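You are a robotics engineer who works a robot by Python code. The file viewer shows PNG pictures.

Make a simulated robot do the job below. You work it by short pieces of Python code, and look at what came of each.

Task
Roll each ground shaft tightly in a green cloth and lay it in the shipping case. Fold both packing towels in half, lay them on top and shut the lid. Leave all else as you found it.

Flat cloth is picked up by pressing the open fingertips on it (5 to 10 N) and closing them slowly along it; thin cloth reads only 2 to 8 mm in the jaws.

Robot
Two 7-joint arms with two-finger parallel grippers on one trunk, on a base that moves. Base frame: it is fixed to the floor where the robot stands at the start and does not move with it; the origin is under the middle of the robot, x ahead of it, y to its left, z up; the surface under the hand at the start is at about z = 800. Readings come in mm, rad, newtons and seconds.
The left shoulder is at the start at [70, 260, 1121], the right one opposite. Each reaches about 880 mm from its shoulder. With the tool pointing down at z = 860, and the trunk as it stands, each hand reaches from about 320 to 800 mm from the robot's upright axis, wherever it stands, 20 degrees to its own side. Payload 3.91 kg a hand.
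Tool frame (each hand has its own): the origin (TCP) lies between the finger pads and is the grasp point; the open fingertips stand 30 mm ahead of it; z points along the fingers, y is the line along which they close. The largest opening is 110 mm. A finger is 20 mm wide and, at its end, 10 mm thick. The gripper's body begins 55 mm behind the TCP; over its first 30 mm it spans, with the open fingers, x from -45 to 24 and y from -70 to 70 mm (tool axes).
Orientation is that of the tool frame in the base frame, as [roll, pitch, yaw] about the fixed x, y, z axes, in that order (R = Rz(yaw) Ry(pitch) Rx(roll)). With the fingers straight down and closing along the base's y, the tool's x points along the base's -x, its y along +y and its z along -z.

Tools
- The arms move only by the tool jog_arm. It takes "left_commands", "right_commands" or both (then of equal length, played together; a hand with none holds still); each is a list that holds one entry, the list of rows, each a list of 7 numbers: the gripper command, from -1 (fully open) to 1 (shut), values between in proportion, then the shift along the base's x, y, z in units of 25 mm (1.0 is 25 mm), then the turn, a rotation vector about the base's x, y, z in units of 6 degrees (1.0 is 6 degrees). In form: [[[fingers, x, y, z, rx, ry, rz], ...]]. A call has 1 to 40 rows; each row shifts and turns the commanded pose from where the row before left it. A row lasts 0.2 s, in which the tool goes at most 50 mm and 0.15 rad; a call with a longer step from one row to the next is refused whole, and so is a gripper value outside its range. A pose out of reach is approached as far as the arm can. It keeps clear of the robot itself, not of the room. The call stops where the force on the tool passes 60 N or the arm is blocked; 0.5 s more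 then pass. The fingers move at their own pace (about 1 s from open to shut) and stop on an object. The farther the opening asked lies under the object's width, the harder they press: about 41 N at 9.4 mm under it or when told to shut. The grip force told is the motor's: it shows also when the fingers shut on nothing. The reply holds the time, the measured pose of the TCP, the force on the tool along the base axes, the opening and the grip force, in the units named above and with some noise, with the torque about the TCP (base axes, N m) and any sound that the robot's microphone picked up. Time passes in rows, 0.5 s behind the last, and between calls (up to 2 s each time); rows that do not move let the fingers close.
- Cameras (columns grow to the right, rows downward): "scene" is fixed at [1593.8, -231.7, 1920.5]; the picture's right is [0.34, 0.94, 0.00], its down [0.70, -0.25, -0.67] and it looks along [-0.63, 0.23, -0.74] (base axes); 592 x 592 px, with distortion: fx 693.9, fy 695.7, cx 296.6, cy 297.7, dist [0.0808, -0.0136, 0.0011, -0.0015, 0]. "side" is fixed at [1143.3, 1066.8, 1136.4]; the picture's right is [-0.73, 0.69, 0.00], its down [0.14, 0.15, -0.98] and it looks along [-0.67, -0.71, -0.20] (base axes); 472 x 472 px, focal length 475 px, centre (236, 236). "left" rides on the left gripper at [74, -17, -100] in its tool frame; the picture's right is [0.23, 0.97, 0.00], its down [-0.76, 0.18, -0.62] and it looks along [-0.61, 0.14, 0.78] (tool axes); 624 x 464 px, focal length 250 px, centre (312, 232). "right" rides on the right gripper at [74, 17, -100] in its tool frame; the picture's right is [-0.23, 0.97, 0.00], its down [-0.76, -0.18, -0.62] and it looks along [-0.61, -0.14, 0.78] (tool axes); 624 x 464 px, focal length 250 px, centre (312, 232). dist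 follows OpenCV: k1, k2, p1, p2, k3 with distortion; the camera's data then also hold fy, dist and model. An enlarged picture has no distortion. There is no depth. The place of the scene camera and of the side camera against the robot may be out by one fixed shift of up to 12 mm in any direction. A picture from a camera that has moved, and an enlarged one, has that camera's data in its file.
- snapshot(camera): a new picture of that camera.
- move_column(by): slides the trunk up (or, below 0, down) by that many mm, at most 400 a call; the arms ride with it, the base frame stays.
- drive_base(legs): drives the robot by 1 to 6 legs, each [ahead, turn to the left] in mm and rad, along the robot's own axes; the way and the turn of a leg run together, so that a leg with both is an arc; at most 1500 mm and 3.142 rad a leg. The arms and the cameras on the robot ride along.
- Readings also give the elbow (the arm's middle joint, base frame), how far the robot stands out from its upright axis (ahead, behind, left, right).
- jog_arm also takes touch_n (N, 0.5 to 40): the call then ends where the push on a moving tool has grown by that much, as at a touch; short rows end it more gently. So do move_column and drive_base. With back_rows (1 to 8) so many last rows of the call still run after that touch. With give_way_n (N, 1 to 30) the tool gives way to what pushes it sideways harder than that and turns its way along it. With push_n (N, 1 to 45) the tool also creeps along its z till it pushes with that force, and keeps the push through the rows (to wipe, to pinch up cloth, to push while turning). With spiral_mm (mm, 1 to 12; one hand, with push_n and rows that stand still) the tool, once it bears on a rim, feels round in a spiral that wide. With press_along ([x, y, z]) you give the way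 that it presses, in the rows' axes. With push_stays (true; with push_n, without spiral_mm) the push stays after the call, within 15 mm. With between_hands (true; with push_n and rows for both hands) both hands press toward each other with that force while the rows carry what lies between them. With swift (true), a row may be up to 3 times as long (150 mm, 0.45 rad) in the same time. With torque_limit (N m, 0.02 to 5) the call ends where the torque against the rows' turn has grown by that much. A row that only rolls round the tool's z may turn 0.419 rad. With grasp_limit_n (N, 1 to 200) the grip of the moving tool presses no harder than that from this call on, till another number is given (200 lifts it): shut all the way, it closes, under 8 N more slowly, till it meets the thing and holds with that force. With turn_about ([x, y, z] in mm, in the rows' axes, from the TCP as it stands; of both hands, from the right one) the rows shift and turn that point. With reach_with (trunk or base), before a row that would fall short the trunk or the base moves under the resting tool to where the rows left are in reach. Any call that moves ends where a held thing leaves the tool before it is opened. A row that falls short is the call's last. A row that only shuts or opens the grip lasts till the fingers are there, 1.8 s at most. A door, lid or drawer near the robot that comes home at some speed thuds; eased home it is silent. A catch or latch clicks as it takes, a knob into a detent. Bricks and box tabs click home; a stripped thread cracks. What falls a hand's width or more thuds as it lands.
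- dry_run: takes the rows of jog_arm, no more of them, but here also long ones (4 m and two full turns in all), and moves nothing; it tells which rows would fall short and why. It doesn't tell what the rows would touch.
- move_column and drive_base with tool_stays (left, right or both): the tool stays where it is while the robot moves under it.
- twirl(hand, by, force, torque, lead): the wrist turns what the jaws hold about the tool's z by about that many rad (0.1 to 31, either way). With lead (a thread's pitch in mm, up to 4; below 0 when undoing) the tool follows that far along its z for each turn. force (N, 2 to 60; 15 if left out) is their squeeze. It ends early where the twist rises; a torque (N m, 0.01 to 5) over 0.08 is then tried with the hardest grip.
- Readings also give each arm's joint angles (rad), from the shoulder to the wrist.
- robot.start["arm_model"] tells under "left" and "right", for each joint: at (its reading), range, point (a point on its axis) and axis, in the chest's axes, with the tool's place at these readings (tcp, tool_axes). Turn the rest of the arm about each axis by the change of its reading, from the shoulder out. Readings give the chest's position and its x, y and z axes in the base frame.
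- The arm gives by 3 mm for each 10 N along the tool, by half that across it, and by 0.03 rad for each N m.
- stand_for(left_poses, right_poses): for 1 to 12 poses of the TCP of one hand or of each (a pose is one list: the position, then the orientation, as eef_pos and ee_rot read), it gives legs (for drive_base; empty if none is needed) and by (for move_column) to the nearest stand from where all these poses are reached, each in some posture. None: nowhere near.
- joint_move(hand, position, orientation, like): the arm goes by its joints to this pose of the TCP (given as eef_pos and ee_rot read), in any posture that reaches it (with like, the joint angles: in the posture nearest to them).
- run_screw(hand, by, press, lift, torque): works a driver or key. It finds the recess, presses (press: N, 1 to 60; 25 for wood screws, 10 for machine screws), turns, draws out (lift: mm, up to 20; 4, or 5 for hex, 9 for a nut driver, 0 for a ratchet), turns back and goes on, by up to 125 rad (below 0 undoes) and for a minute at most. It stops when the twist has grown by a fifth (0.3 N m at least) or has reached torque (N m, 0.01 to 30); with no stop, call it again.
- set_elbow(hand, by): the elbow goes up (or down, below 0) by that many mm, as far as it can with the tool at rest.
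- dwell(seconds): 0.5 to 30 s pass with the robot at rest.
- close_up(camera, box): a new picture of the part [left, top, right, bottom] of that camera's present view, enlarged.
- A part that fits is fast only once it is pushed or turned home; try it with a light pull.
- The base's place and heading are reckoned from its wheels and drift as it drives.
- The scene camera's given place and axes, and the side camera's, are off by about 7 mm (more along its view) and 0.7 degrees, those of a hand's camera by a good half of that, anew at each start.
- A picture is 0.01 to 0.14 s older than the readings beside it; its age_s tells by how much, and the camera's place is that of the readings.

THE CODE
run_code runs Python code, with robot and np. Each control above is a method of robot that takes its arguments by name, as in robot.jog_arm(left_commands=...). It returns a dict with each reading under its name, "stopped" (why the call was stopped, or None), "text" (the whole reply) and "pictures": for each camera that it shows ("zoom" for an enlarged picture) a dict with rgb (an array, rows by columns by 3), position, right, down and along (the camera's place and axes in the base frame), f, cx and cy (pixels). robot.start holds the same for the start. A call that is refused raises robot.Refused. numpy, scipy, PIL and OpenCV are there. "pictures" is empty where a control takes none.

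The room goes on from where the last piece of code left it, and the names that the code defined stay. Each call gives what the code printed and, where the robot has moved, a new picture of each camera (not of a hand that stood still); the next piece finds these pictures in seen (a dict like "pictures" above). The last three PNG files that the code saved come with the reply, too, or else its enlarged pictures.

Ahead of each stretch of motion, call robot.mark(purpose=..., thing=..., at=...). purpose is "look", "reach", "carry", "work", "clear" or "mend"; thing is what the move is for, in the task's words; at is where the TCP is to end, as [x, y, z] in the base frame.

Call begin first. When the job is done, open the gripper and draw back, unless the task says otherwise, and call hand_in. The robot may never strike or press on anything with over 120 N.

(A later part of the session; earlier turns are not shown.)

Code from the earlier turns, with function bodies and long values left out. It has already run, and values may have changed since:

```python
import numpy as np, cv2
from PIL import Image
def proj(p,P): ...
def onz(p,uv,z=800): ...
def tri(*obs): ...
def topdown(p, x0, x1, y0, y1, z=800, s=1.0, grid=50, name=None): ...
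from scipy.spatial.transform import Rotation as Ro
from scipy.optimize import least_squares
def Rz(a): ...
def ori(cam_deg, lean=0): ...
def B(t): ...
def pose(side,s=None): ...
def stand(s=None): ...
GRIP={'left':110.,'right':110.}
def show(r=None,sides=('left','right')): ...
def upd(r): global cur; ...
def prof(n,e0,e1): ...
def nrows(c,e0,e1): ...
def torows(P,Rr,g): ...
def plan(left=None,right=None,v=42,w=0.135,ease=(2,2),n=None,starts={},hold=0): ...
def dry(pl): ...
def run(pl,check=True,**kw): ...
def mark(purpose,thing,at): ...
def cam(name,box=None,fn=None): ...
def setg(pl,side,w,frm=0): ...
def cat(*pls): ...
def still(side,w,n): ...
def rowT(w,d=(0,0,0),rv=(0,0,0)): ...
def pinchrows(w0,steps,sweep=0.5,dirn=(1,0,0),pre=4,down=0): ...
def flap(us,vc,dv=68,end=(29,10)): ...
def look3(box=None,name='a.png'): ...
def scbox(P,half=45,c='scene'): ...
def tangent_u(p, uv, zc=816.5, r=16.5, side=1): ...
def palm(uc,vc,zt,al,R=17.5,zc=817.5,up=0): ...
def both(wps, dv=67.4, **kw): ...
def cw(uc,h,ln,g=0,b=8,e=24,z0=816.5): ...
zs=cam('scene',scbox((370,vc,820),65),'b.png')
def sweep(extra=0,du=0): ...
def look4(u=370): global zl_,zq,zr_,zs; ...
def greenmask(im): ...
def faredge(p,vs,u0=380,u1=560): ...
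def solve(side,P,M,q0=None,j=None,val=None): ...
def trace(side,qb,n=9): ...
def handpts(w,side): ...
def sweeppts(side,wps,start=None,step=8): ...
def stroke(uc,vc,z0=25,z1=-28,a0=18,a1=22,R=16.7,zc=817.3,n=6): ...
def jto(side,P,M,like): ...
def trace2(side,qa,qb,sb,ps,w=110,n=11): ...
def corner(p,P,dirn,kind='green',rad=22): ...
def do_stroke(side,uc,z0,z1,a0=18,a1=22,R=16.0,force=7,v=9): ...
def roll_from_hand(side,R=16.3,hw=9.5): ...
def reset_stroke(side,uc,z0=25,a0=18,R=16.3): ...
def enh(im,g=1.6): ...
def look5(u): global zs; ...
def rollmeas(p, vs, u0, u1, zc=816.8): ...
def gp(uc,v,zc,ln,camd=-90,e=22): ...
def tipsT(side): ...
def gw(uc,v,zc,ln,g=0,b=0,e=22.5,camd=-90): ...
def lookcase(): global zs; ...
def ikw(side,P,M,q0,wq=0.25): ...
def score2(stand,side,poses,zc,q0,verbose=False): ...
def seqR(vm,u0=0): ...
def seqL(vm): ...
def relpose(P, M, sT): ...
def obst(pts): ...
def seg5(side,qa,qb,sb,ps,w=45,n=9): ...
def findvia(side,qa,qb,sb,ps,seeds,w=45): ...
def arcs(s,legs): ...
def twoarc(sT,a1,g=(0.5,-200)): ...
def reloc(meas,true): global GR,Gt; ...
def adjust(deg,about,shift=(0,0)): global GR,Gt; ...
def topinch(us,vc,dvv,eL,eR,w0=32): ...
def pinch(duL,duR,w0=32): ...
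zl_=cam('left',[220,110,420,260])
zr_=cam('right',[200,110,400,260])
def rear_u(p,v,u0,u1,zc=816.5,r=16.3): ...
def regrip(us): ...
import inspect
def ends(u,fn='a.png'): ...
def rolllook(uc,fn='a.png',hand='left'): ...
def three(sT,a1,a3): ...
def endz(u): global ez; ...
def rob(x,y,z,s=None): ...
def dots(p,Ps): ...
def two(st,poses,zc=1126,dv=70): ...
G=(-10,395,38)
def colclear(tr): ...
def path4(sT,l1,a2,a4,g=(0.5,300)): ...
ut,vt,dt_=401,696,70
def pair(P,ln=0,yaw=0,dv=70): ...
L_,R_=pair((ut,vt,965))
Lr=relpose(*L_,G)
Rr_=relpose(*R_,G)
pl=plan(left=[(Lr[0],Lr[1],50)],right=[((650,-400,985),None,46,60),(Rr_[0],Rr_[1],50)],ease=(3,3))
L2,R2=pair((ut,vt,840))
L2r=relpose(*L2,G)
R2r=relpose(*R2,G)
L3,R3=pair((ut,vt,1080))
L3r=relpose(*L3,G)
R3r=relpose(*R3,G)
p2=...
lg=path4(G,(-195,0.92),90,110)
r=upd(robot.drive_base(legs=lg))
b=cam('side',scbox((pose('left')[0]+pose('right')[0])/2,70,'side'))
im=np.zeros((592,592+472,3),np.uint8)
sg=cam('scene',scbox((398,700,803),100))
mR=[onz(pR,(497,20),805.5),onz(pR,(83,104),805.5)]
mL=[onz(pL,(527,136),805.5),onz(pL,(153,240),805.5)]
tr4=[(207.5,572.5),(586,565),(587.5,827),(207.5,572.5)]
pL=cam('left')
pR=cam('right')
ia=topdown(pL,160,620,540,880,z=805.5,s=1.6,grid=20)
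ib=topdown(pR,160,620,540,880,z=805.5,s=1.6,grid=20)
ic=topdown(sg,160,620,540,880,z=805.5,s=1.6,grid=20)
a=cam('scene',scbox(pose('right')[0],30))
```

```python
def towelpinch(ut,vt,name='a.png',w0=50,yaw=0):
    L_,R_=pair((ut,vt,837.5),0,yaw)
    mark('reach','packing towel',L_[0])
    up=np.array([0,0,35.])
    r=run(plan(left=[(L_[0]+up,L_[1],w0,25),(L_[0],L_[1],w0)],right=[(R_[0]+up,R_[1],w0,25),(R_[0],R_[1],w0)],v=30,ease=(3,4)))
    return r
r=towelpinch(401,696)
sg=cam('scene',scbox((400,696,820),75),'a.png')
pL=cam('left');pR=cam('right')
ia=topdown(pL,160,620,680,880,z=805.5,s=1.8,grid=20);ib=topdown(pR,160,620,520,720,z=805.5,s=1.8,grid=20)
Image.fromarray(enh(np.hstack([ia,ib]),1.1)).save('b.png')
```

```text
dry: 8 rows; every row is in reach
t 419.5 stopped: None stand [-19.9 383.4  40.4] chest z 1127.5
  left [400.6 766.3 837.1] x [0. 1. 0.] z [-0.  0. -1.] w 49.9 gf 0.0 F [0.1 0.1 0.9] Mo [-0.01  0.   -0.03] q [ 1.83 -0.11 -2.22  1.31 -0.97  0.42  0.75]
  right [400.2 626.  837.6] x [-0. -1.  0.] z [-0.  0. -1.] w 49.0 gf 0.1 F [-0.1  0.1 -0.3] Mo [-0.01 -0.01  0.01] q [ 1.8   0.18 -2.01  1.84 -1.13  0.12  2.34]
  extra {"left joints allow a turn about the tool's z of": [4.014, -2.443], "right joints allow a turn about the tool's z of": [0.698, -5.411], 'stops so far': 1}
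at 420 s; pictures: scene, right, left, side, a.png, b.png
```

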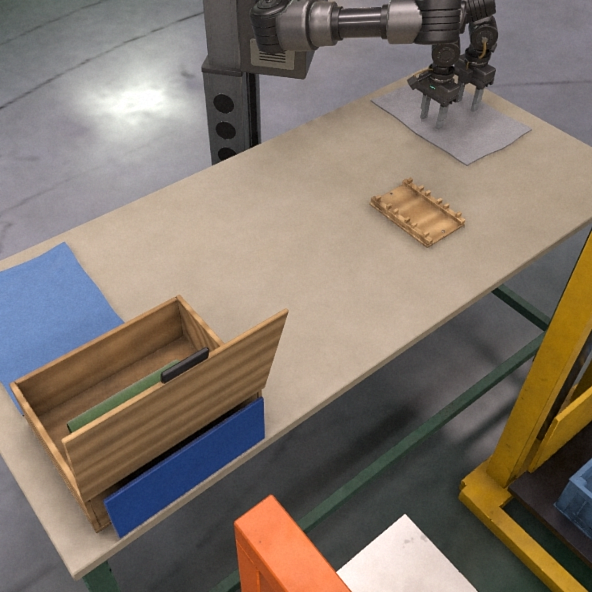

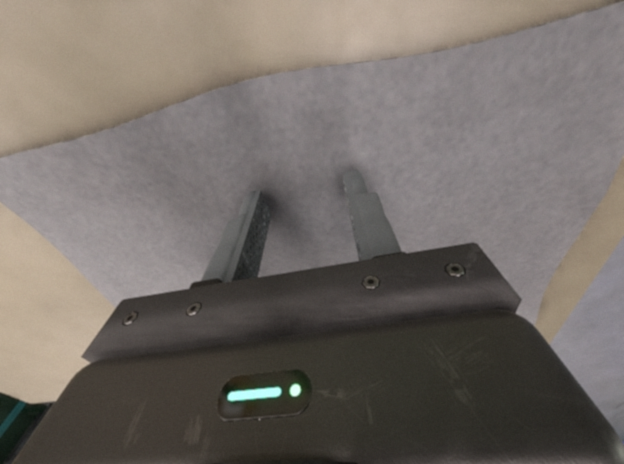

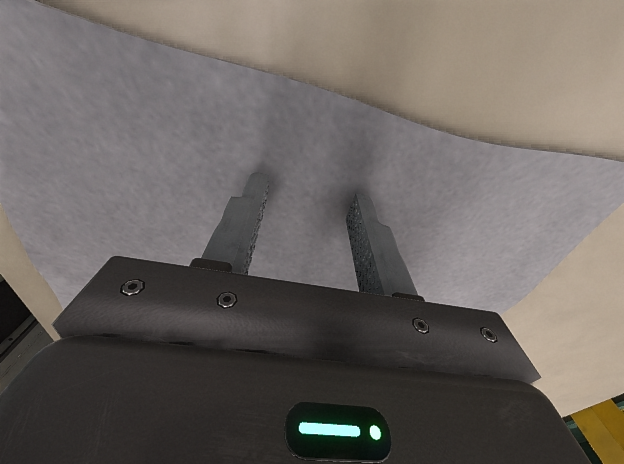

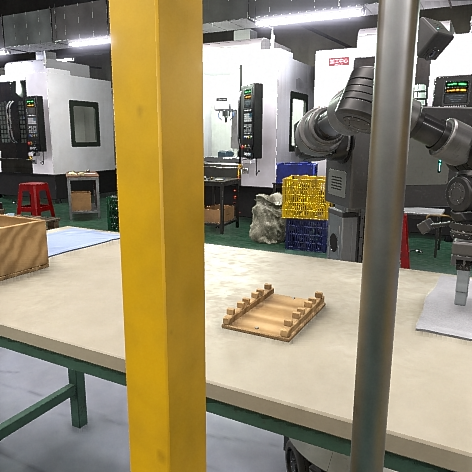

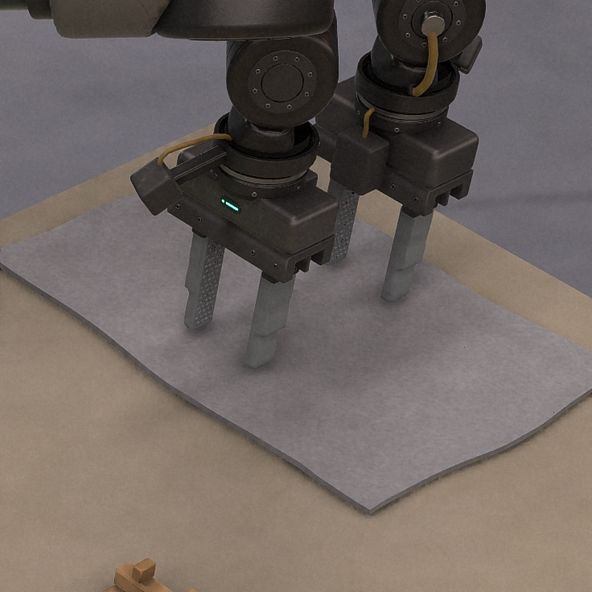

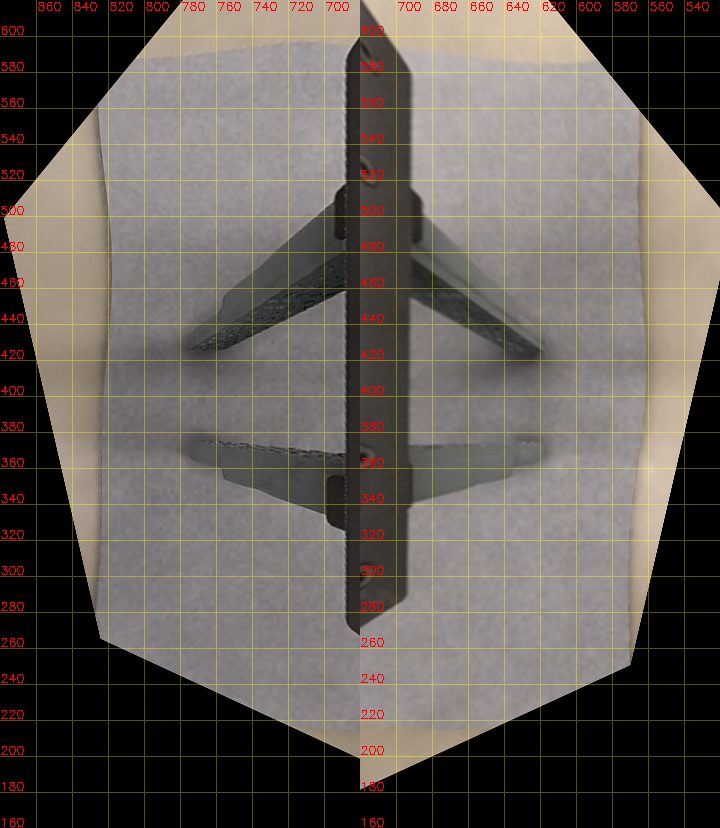

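```python
def tpinch(du=0.7,w0=50):
    rows=pinchrows(w0,[45,40,35,30,25,20,15,9,0],sweep=0,down=2)
    rows[0]=rowT(w0,(du,0,-1))
    mark('work','packing towel',pose('left')[0]+[0,0,-4])
    return run({'left_commands':[rows],'right_commands':[rows]},check=False,push_n=8)
r=tpinch()
def tlook(P,half=85):
    global sg,zl_,zr_
    zl_=cam('left');zr_=cam('right');sg=cam('scene',scbox(P,half));s2=cam('side',scbox(P,100,'side'))
    im=np.zeros((464+592,1248,3),np.uint8);im[:464]=np.hstack([zl_['rgb'],zr_['rgb']]);im[464:,:592]=sg['rgb'];im[464:464+472,624:624+472]=s2['rgb']
    Image.fromarray(im).save('a.png')
sg=cam('scene',scbox((400,696,820),80),'a.png')
```

```text
t 425.8 stopped: None stand [-19.9 383.4  40.4] chest z 1127.6
  left [402.  765.3 834.5] x [-0.  1.  0.] z [ 0.01  0.   -1.  ] w 4.3 gf 40.9 F [ 1.5 -0.8  8.2] Mo [-0.02  0.01 -0.05] q [ 1.82 -0.11 -2.22  1.3  -0.97  0.41  0.75]
  right [401.5 625.9 833.3] x [ 0. -1. -0.] z [-0.  0. -1.] w 4.3 gf 40.4 F [ 0.7 -0.2  9.3] Mo [ 0.01 -0.   -0.02] q [ 1.78  0.18 -2.01  1.83 -1.13  0.11  2.33]
  extra {'left_mean force': [0.19, 0.24, 7.92], 'right_mean force': [0.48, 0.23, 8.01], "left joints allow a turn about the tool's z of": [4.014, -2.443], "right joints allow a turn about the tool's z of": [0.698, -5.411], 'stops so far': 1}
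at 426 s; pictures: scene, right, left, side, a.png
```

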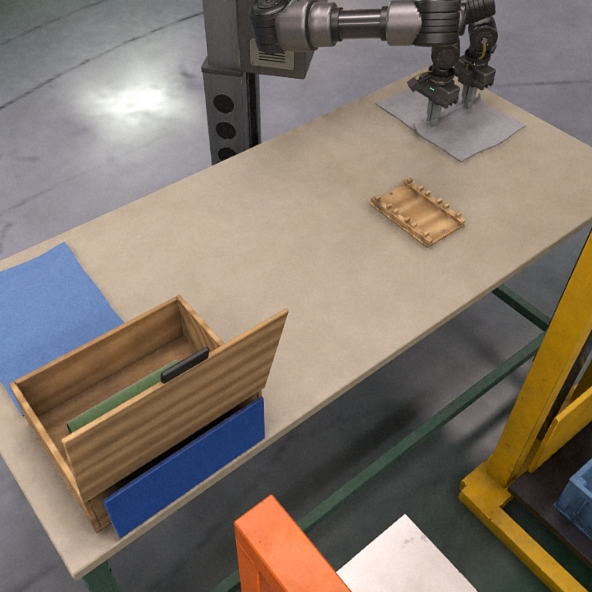

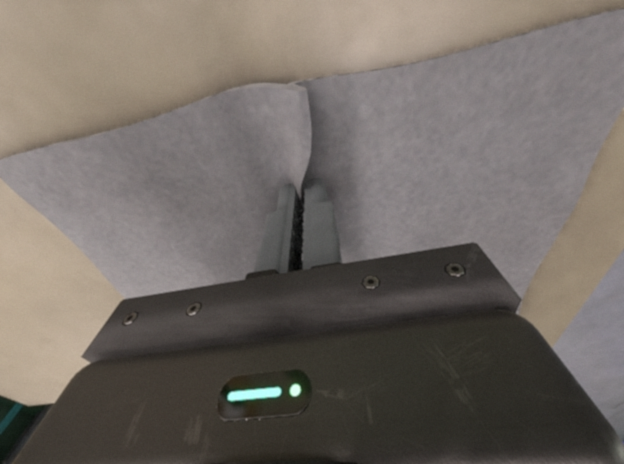

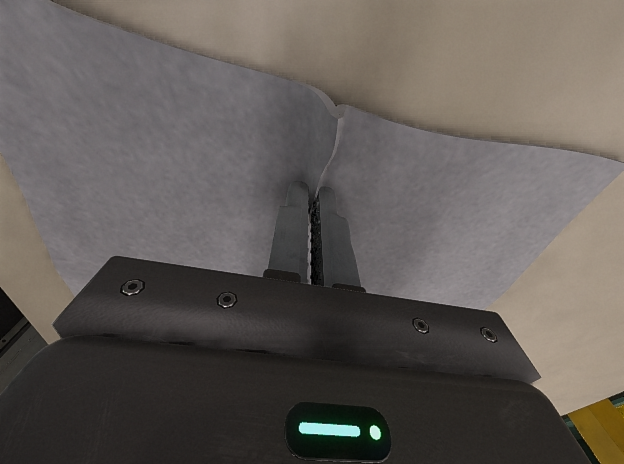

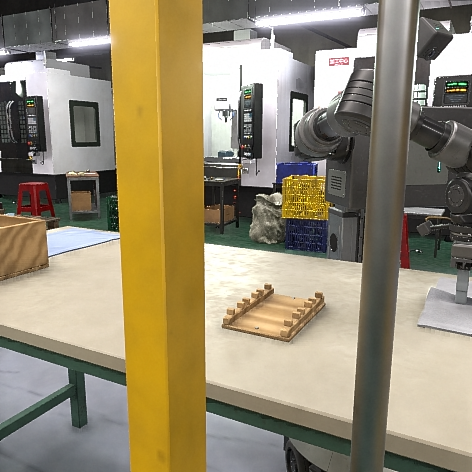

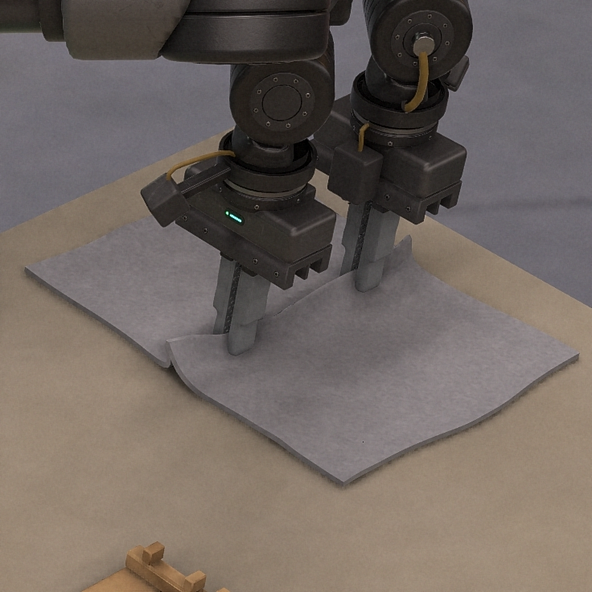

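```python
print(onz(sg,(24,267),805.5),onz(sg,(344,481),805.5),onz(sg,(579,352),805.5))
L_,R_=pair((401,696,1075))
mark('work','packing towel',L_[0])
PL,ML=pose('left');PR,MR=pose('right')
r=run(plan(left=[(PL+[0,0,240],ML,0)],right=[(PR+[0,0,241],MR,0)],v=22,ease=(4,4)))
sg=cam('scene',scbox((400,696,960),80),'a.png')
s2=cam('side',scbox((400,660,950),110,'side'),'b.png')
```

```text
[227.67514734 574.13883157 805.5       ] [565.46311426 566.82211109 805.5       ] [566.25422656 827.44245949 805.5       ]
dry: 15 rows; every row is in reach
t 429.3 stopped: None stand [-19.9 383.4  40.4] chest z 1128.0
  left [ 401.7  765.7 1071.3] x [-0.  1.  0.] z [ 0.  0. -1.] w 4.3 gf 41.2 F [ 0.  -0.5  0.4] Mo [-0.02  0.04 -0.04] q [ 2.24 -0.13 -2.15  1.19 -1.2   0.85  0.58]
  right [ 401.7  626.2 1070.6] x [ 0. -1.  0.] z [-0. -0. -1.] w 4.1 gf 40.7 F [-0.2  0.7 -0.4] Mo [-0.   -0.01 -0.01] q [ 2.3   0.19 -1.94  1.78 -1.2   0.65  2.28]
  extra {"left joints allow a turn about the tool's z of": [4.014, -2.443], "right joints allow a turn about the tool's z of": [0.698, -5.411], 'stops so far': 1}
at 430 s; pictures: scene, right, left, side, a.png, b.png
```

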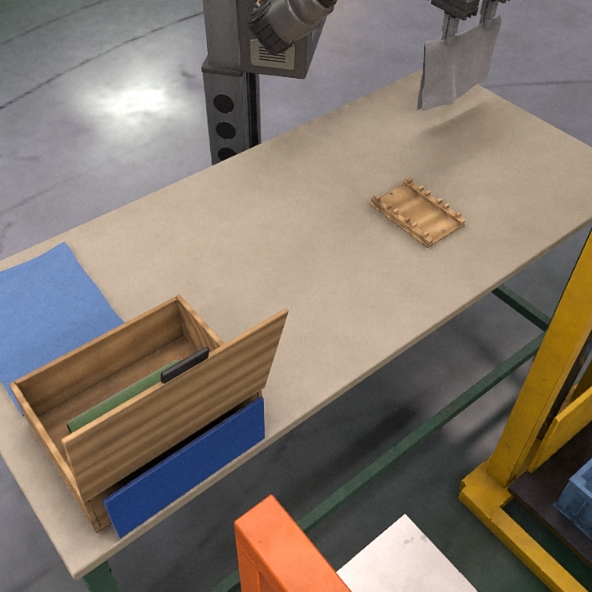

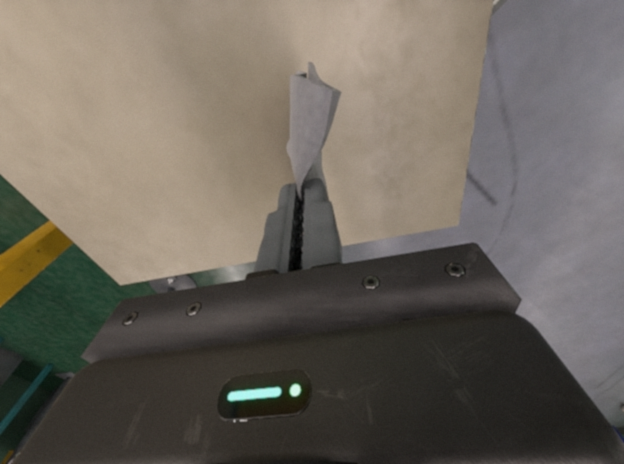

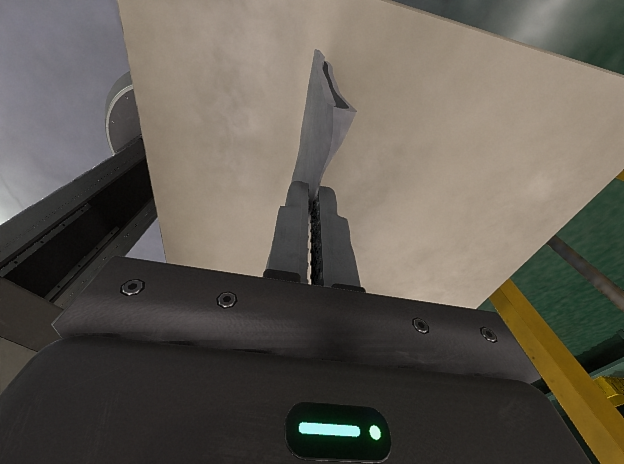

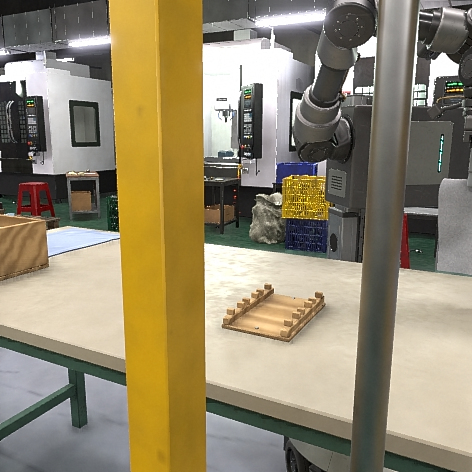

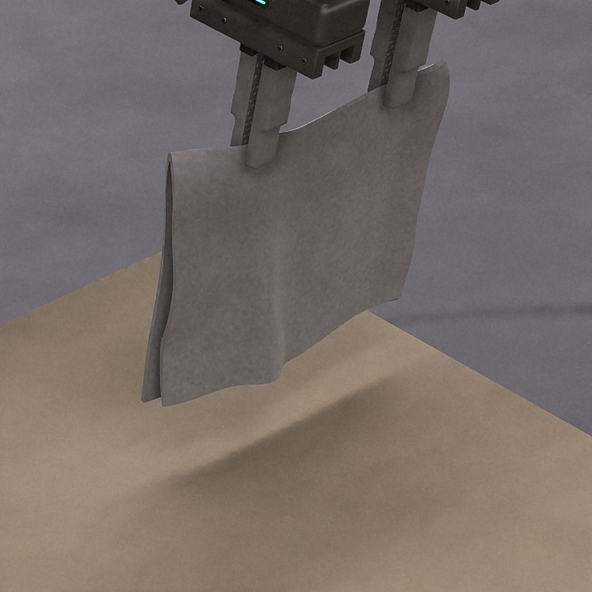

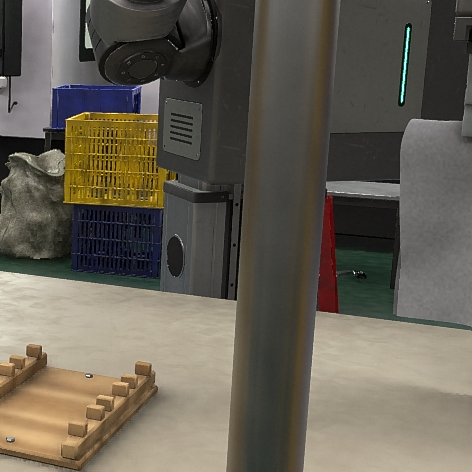

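```python
print('bottom front corner',tri((sg,(164,406)),(s2,(395,318))),'top',tri((sg,(171,152)),(s2,(407,121))))
print('rear corner',onz(sg,(143,403),870), 'left bottom',onz(sg,(399,298),870),'left top',onz(sg,(447,62),1055))
C=(115,-305,-14)
s_=stand()
def path5(sT,a1,a3,a4,g=(0.8,-500)):
    s=stand();dt=np.radians(sT[2]-s[2])
    L=lambda x:[[float(a1),float(x[0])],[float(x[1]),0.],[float(a3[0]),float(a3[1])],[float(a4),float(dt-x[0]-a3[1])]]
    o=least_squares(lambda x:arcs(s,L(x))[-1][:2]-np.array(sT[:2]),g,x_scale=[1,200]);return L(o.x)
for a1,a3,a4 in[(-110,(-120,-1.0),200),(-110,(-100,-1.2),220),(-110,(-60,-1.3),160)]:
    lg=path5(C,a1,a3,a4);tr=arcs(stand(),lg);print(np.round(lg,2).tolist(),round(colclear(tr)),tr[19::20].round().tolist(),'vmin',tr[:,1].min().round())
```

```text
bottom front corner (array([400.9, 577.6, 864.5]), array([1.3, 1.3])) top (array([ 375. ,  570.2, 1050.7]), array([2.1, 2.1]))
rear corner [392.99959402 563.42324156 870.        ] left bottom [411.85518231 821.55493478 870.        ] left top [ 406.61355323  817.97589977 1055.        ]
[[-110.0, 0.93], [-525.15, 0.0], [-120.0, -1.0], [200.0, -0.88]] 91 [[-61.0, 286.0, 94.0], [-27.0, -238.0, 94.0], [-75.0, -343.0, 36.0], [115.0, -305.0, -14.0]] vmin -343.0
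[[-110.0, 0.89], [-528.82, 0.0], [-100.0, -1.2], [220.0, -0.64]] 96 [[-63.0, 286.0, 91.0], [-50.0, -242.0, 91.0], [-101.0, -321.0, 23.0], [115.0, -305.0, -14.0]] vmin -321.0
[[-110.0, 0.95], [-554.1, 0.0], [-60.0, -1.3], [160.0, -0.6]] 73 [[-60.0, 285.0, 95.0], [-12.0, -267.0, 95.0], [-42.0, -314.0, 20.0], [115.0, -305.0, -14.0]] vmin -314.0
at 430 s; pictures: none, as the robot has not moved
```

```python
Lc,Rc=pair((495,-488,1072));Lr=relpose(*Lc,C);Rr_=relpose(*Rc,C)
def pairpath(wps,**kw):
    # wps: (centre, lean, yaw, grip); dense steps keep the two hands rigid to each other
    PL,ML=pose('left');PR,MR=pose('right');c0=(PL+PR)/2;dv=np.linalg.norm(PL-PR)/2
    y0=np.degrees(np.arctan2(ML[1,0],ML[0,0]))-90;l0=np.degrees(np.arcsin((Rz(-y0)@ML[:,2])[0]))
    K=np.array([[*c0,l0,y0,GRIP['left']]]+[[*c,l,y,g] for c,l,y,g in wps],float)
    t=np.r_[0,np.cumsum(np.linalg.norm(np.diff(K[:,:5]*[1,1,1,3,3],axis=0),axis=1))]
    from scipy.interpolate import PchipInterpolator
    S=PchipInterpolator(t,K)(np.linspace(0,t[-1],max(8,int(t[-1]/12)))[1:])
    Ls=[];Rs=[]
    for k in S:
        l_,r_=pair(k[:3],k[3],k[4],dv);Ls.append((l_[0],l_[1],k[5],0));Rs.append((r_[0],r_[1],k[5],0))
    # same timing for both hands: sample by the centre's progress
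    v=kw.get('v',30);ease=kw.get('ease',(3,3));N=kw.get('n') or nrows(t[-1]/v,*ease)
    pr=prof(N,*ease);pr=pr/pr[-1];Q=PchipInterpolator(t,K)(pr*t[-1]);out={}
    for side,i,(P0,M0) in(('left',0,(PL,ML)),('right',1,(PR,MR))):
        ps=[pair(k[:3],k[3],k[4],dv)[i] for k in Q]
        out[side+'_commands']=[torows(np.array([p for p,m in ps]),Ro.from_matrix(np.array([m for p,m in ps])),Q[:,5])]
    return out
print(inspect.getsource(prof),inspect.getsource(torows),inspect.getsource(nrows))
yw=stand()[2]-C[2]
pl=pairpath([((Lr[0]+Rr_[0])/2,0,yw,0)],v=26)
print(dry(pl),(Lr[0]+Rr_[0])/2,yw);print(np.round(pl['left_commands'][0],2));print(np.round(pl['right_commands'][0],2))
```

```text
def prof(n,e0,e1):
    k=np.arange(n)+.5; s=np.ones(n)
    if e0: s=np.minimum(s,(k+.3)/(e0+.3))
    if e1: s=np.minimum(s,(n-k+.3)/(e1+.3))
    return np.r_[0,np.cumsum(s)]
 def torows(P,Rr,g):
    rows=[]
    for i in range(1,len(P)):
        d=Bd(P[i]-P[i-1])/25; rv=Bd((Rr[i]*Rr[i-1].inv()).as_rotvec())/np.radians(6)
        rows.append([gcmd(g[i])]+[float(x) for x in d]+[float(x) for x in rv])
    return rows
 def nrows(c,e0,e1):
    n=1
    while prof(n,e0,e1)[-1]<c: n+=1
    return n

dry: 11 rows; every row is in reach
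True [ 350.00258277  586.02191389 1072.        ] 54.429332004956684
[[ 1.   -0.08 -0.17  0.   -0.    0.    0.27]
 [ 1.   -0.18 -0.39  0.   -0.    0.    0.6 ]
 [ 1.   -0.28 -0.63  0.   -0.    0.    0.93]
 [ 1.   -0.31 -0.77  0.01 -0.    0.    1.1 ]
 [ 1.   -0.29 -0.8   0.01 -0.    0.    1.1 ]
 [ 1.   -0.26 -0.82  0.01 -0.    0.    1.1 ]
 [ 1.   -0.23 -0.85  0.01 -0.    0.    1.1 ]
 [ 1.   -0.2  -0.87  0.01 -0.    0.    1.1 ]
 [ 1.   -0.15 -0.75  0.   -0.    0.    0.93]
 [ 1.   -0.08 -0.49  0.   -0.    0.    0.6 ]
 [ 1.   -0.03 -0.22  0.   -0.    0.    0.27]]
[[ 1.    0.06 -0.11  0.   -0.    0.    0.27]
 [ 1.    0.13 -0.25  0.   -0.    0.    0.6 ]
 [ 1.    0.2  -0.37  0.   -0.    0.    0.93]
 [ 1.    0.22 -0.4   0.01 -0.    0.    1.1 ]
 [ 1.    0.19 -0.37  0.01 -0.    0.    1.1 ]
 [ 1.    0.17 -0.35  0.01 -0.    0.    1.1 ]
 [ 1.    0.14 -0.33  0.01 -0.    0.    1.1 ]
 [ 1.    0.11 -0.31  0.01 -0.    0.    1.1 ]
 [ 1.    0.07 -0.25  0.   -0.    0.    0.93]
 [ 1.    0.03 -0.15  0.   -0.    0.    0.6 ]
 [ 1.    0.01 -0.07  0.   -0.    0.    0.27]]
at 430 s; pictures: scene, side
```

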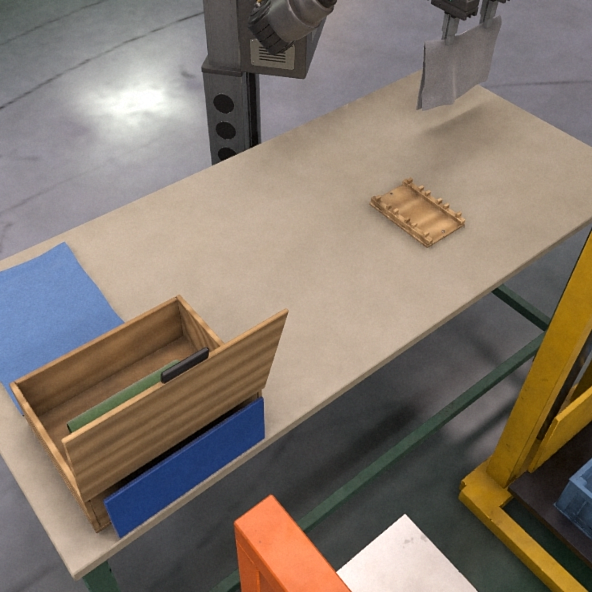

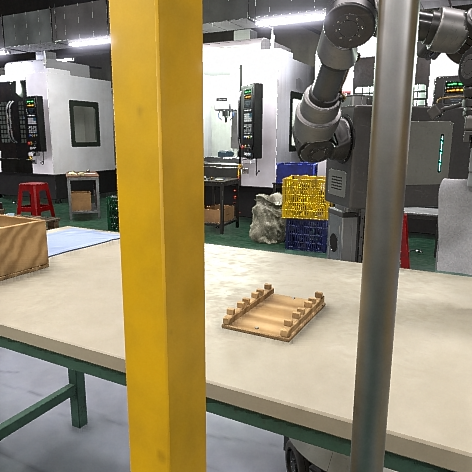

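```python
mark('carry','packing towel',(495,-418,1072))
r=run(pl,check=False)
lg=path5(C,-115,(-110,-1.2),235);print(np.round(lg,2).tolist(),colclear(arcs(stand(),lg)))
r=upd(robot.drive_base(legs=lg[:3]));show(r)
a=cam('scene',scbox((pose('left')[0]+pose('right')[0])/2,60));Image.fromarray(dots(a,np.vstack([tipsT('left'),tipsT('right')]))).save('a.png')
```

```text
t 432.8 stopped: None stand [-19.9 383.4  40.4] chest z 1127.6
  left [ 293.   626.4 1072.2] x [-0.81  0.58 -0.  ] z [ 0. -0. -1.] w 4.1 gf 40.8 F [0.5 0.5 0.4] Mo [-0.1   0.01 -0.15] q [ 2.27 -0.   -1.69  1.85 -1.23  0.64  2.16]
  right [ 406.8  545.5 1071.4] x [ 0.81 -0.58 -0.  ] z [-0.  0. -1.] w 3.8 gf 40.8 F [-0.3  0.3 -0.4] Mo [-0.01 -0.02 -0.12] q [ 2.4   0.39 -1.97  2.08 -1.14  0.63  1.43]
  extra {"left joints allow a turn about the tool's z of": [5.411, -0.873], "right joints allow a turn about the tool's z of": [1.571, -4.538], 'stops so far': 1}
[[-115.0, 0.88], [-517.01, 0.0], [-110.0, -1.2], [235.0, -0.63]] 95.7351634945911
t 441.3 stopped: None stand [ -84.1 -328.4   23.2] chest z 1127.1
  left [ 286.4 -188.5 1072.2] x [-0.6  0.8 -0. ] z [ 0. -0. -1.] w 3.8 gf 41.2 F [ 0.4 -0.6  0.2] Mo [-0.01 -0.02  0.09] q [ 2.27 -0.   -1.69  1.85 -1.23  0.63  2.16]
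  right [ 370.1 -300.2 1071.1] x [ 0.6 -0.8  0. ] z [ 0.  0. -1.] w 3.8 gf 40.9 F [-0.6  0.7 -0.6] Mo [-0.   -0.03  0.13] q [ 2.4   0.38 -1.98  2.08 -1.12  0.63  1.44]
  extra {'stops so far': 1}
at 442 s; pictures: scene, right, left, side, a.png
```

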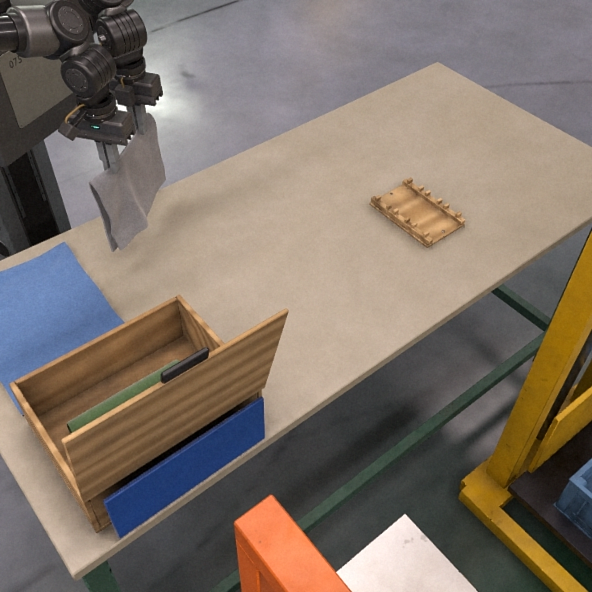

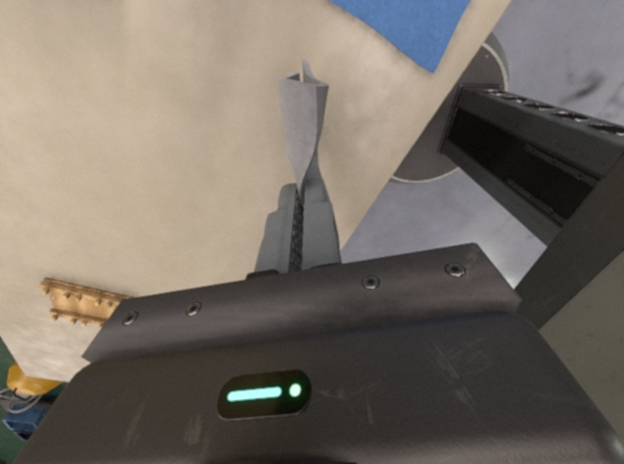

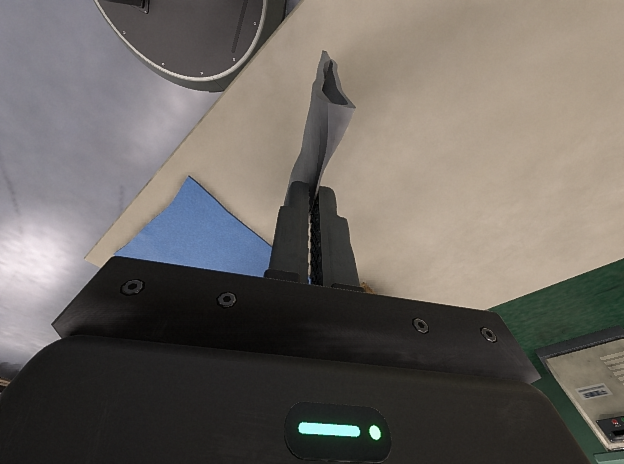

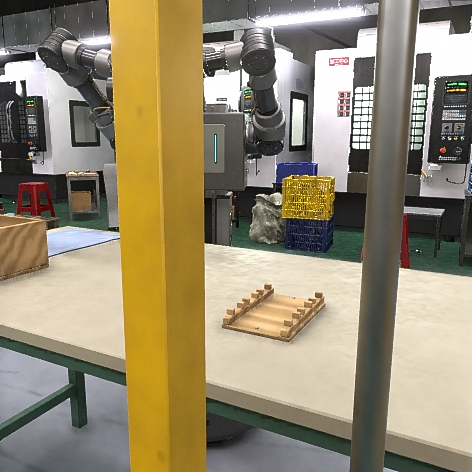

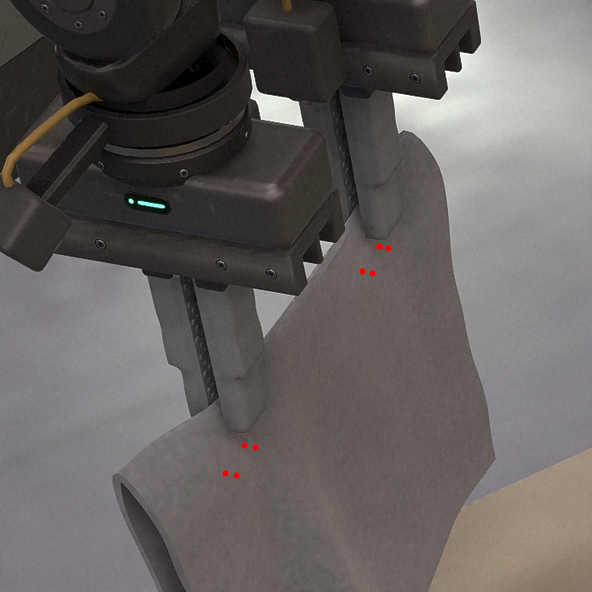

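```python
pL=cam('left');pR=cam('right');sc=cam('scene',[0,200,140,340])
cT=onz(cam('scene'),(64.5,242),805.5);print('true corner',cT)
cL=onz(pL,(189,176),805.5);cR=onz(pR,(434,73),805.5);print(cL,cR)
eL=[onz(pL,q,800) for q in[(298,3),(218,100),(85,259)]];eR=[onz(pR,q,800) for q in[(512,2),(430,121),(341,248)]]
print(np.round(eL,1),np.round(eR,1))
tl=tipsT('left');tr_=tipsT('right');print(proj(a,tl).round(),proj(a,tr_).round())
print(onz(a,(224,428),tr_[0][2]),tr_.round(1));print(onz(a,(365,236),tl[0][2]),tl.round(1))
```

```text
true corner [ 213.31770796 -388.20832344  805.5       ]
[ 240.29878428 -401.29660147  805.5       ] [ 238.33775798 -401.76869954  805.5       ]
[[ 200.2 -133.8  800. ]
 [ 202.8 -279.4  800. ]
 [ 208.4 -731.6  800. ]] [[ 202.3 -490.6  800. ]
 [ 201.6 -354.1  800. ]
 [ 202.9  -88.9  800. ]]
[[362. 271.]
 [379. 246.]
 [372. 273.]
 [388. 248.]] [[255. 447.]
 [236. 475.]
 [244. 445.]
 [225. 473.]]
[ 348.22737208 -295.20089215 1041.10089865] [[ 366.3 -291.4 1041.1]
 [ 377.5 -306.2 1041.1]
 [ 362.8 -294.  1041.1]
 [ 374.  -308.9 1041.1]]
[ 269.19196073 -183.21777145 1042.22032478] [[ 290.4 -197.2 1042.2]
 [ 279.2 -182.4 1042.2]
 [ 293.9 -194.6 1042.2]
 [ 282.8 -179.7 1042.2]]
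at 444 s; pictures: 747_zoom.png
```

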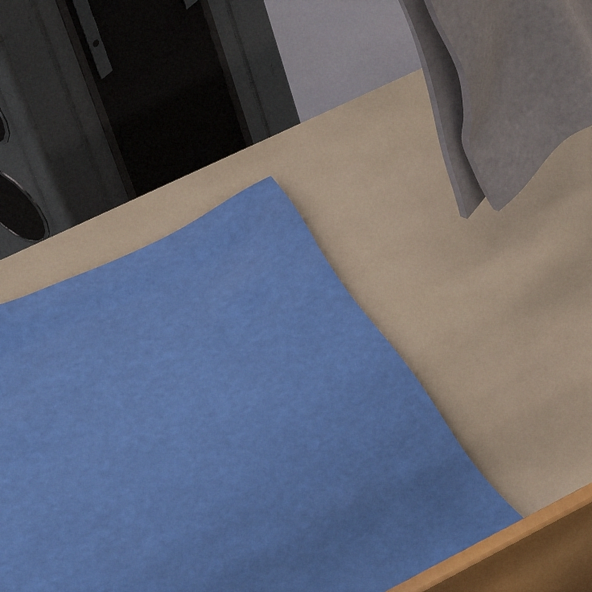

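```python
adjust(-0.3,(240,-400),(-27,12));print(stand())
lg=[[228,float(np.radians(C[2]-stand()[2]))]];print(arcs(stand(),lg)[-1])
r=upd(robot.drive_base(legs=lg));show(r)
pL=cam('left');pR=cam('right')
a=cam('scene',scbox((pose('left')[0]+pose('right')[0])/2,60));Image.fromarray(dots(a,np.vstack([tipsT('left'),tipsT('right')]))).save('b.png')
ia=topdown(pL,560,900,-690,-290,z=922.5,s=2,grid=20);ib=topdown(pR,560,900,-690,-290,z=922.5,s=2,grid=20)
Image.fromarray(enh(np.hstack([ia,ib]),1.1)).save('a.png')
```

```text
[-110.73403977 -314.6984608    22.94059815]
[ 112.66545614 -297.23305731  -14.        ]
t 446.4 stopped: None stand [ 108.7 -293.3  -14.6] chest z 1127.1
  left [ 488.7 -414.5 1072.4] x [ 0.02  1.   -0.  ] z [ 0. -0. -1.] w 3.8 gf 41.3 F [ 0.1 -0.8  0.2] Mo [0.01 0.02 0.08] q [ 2.27 -0.   -1.69  1.85 -1.23  0.63  2.16]
  right [ 485.7 -553.8 1070.8] x [-0.01 -1.   -0.  ] z [ 0.  0. -1.] w 3.8 gf 41.4 F [ 0.3  0.7 -0.4] Mo [-0.01  0.04  0.13] q [ 2.4   0.38 -1.98  2.08 -1.12  0.63  1.44]
  extra {'stops so far': 1}
at 447 s; pictures: scene, right, left, side, b.png, a.png
```

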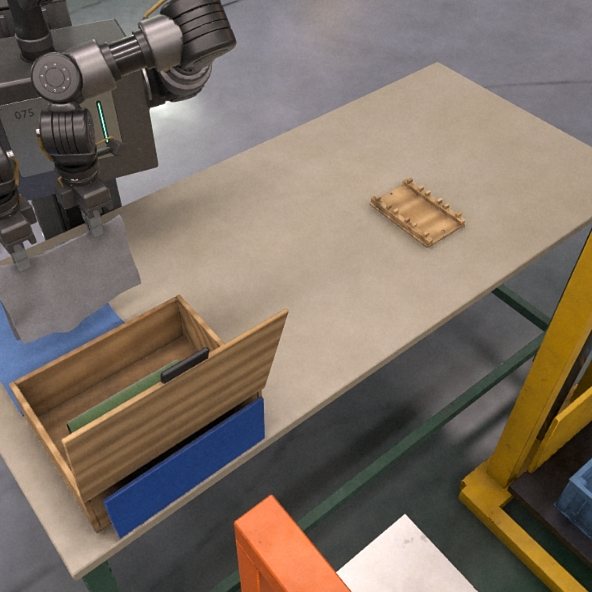

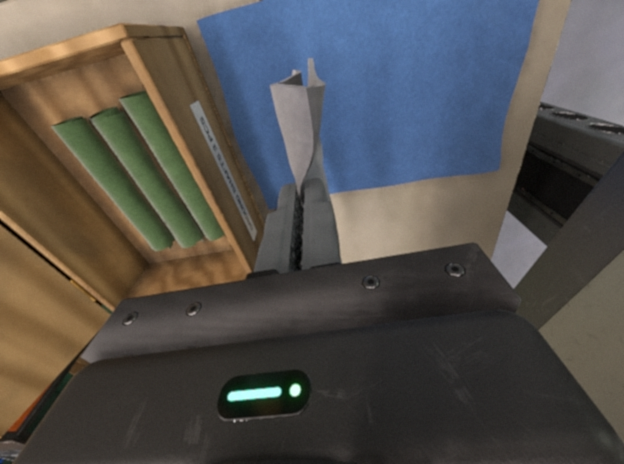

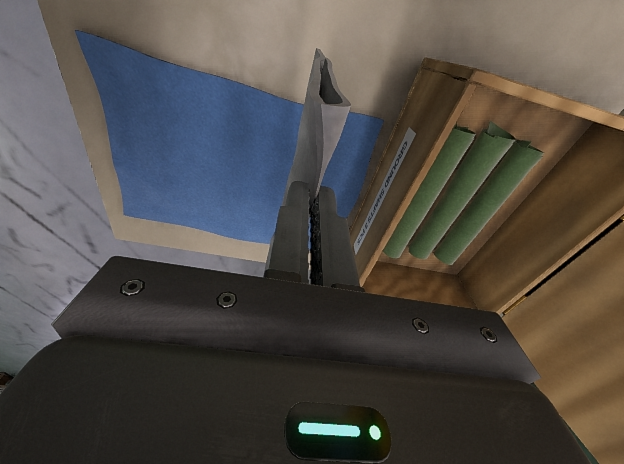

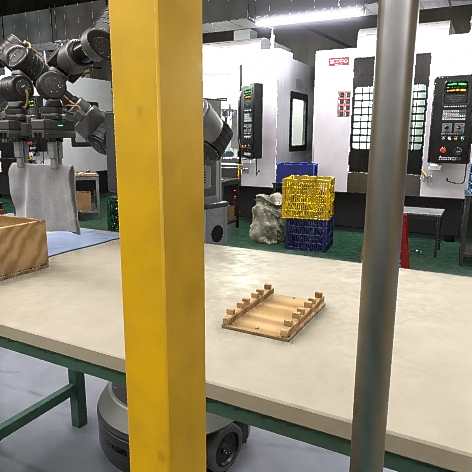

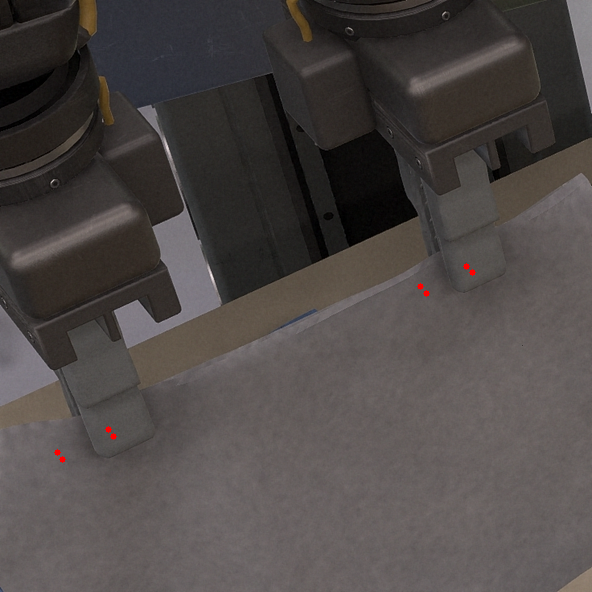

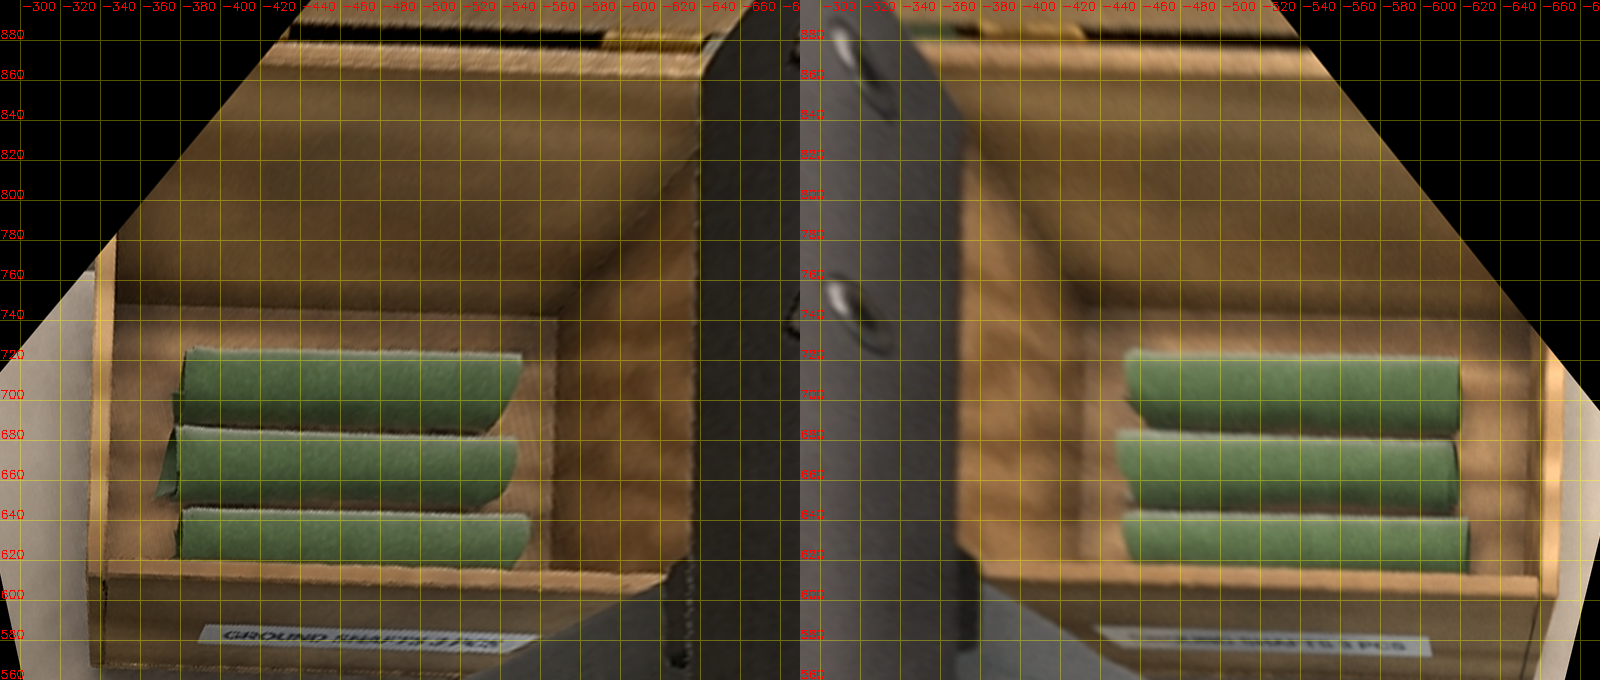

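```python
reloc([(612,-334),(602,-668)],[(607.5,-320.5),(606,-655.5)])
def tip(u,z,ln,v=-488,g=0):
    a=np.radians(ln); return (np.array([u-30*np.sin(a),v,z+30*np.cos(a)]),ln,0,g)
full=[tip(600,1035,3),tip(680,1000,10),tip(735,935,16),tip(775,893,19),tip(805,876,20),tip(822,864,20)]
print(dry(pairpath(full,v=26)))
for c,ln,yw,g in full:
    pts=np.vstack([handpts(25,s)@M.T+P for s,(P,M) in zip(('left','right'),pair(c,ln))])
    lo=pts[pts[:,2]<930]
    print(c.round(),'lid',(876+0.25*(pts[:,2]-922)-8-pts[:,0])[(pts[:,2]>=922)].min().round(),'low',(lo.min(0).round(),lo.max(0).round()) if len(lo) else None)
mark('carry','packing towel',full[-1][0]+[0,70,0])
r=run(pairpath(full[:3],v=24,ease=(4,3)))
def caselook(fn='a.png'):
    global zs,zl_,zr_
    zl_=cam('left');zr_=cam('right');zs=cam('scene',scbox((700,-488,880),110));s2=cam('side',[0,120,130,290-40])
    im=np.zeros((464+592,1248,3),np.uint8);im[:464]=enh(np.hstack([zl_['rgb'],zr_['rgb']]),1.15);im[464:,:592]=zs['rgb'];im[464:464+472,624:624+472]=s2['rgb']
    Image.fromarray(im).save(fn)
caselook()
```

```text
turn 1.46 deg, shift at centre [-0.2 13. ] residuals [[-0.0, -0.4], [0.0, 0.4]] stand [ 103.3 -293.1  -13.1]
dry: 19 rows; every row is in reach
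True
[ 598. -488. 1065.] lid 260.0 low None
[ 675. -488. 1030.] lid 184.0 low None
[ 727. -488.  964.] lid 116.0 low (array([ 713., -568.,  929.]), array([ 713., -408.,  929.]))
[ 765. -488.  921.] lid 76.0 low (array([ 741., -568.,  886.]), array([ 796., -408.,  926.]))
[ 795. -488.  904.] lid 47.0 low (array([ 771., -568.,  868.]), array([ 826., -408.,  909.]))
[ 812. -488.  892.] lid 27.0 low (array([ 734., -582.,  856.]), array([ 843., -394.,  922.]))
dry: 16 rows; every row is in reach
t 451.6 stopped: None stand [ 103.3 -293.1  -13.1] chest z 1127.9
  left [ 727.  -418.1  964.9] x [ 0.  1. -0.] z [ 0.28 -0.   -0.96] w 3.8 gf 41.3 F [-0.  -0.9  1. ] Mo [-0.01  0.14 -0.02] q [ 2.04 -0.13 -2.2   1.24 -1.07  0.38  1.62]
  right [ 726.4 -557.1  962.6] x [ 0. -1. -0.] z [ 0.27  0.   -0.96] w 3.8 gf 41.0 F [ 0.1  1.  -0.2] Mo [-0.03  0.14  0.01] q [ 2.03  0.12 -2.21  1.31 -0.95  0.35  1.02]
  extra {"left joints allow a turn about the tool's z of": [4.887, -1.571], "right joints allow a turn about the tool's z of": [2.269, -4.189], 'stops so far': 1}
at 452 s; pictures: scene, right, left, side, a.png
```

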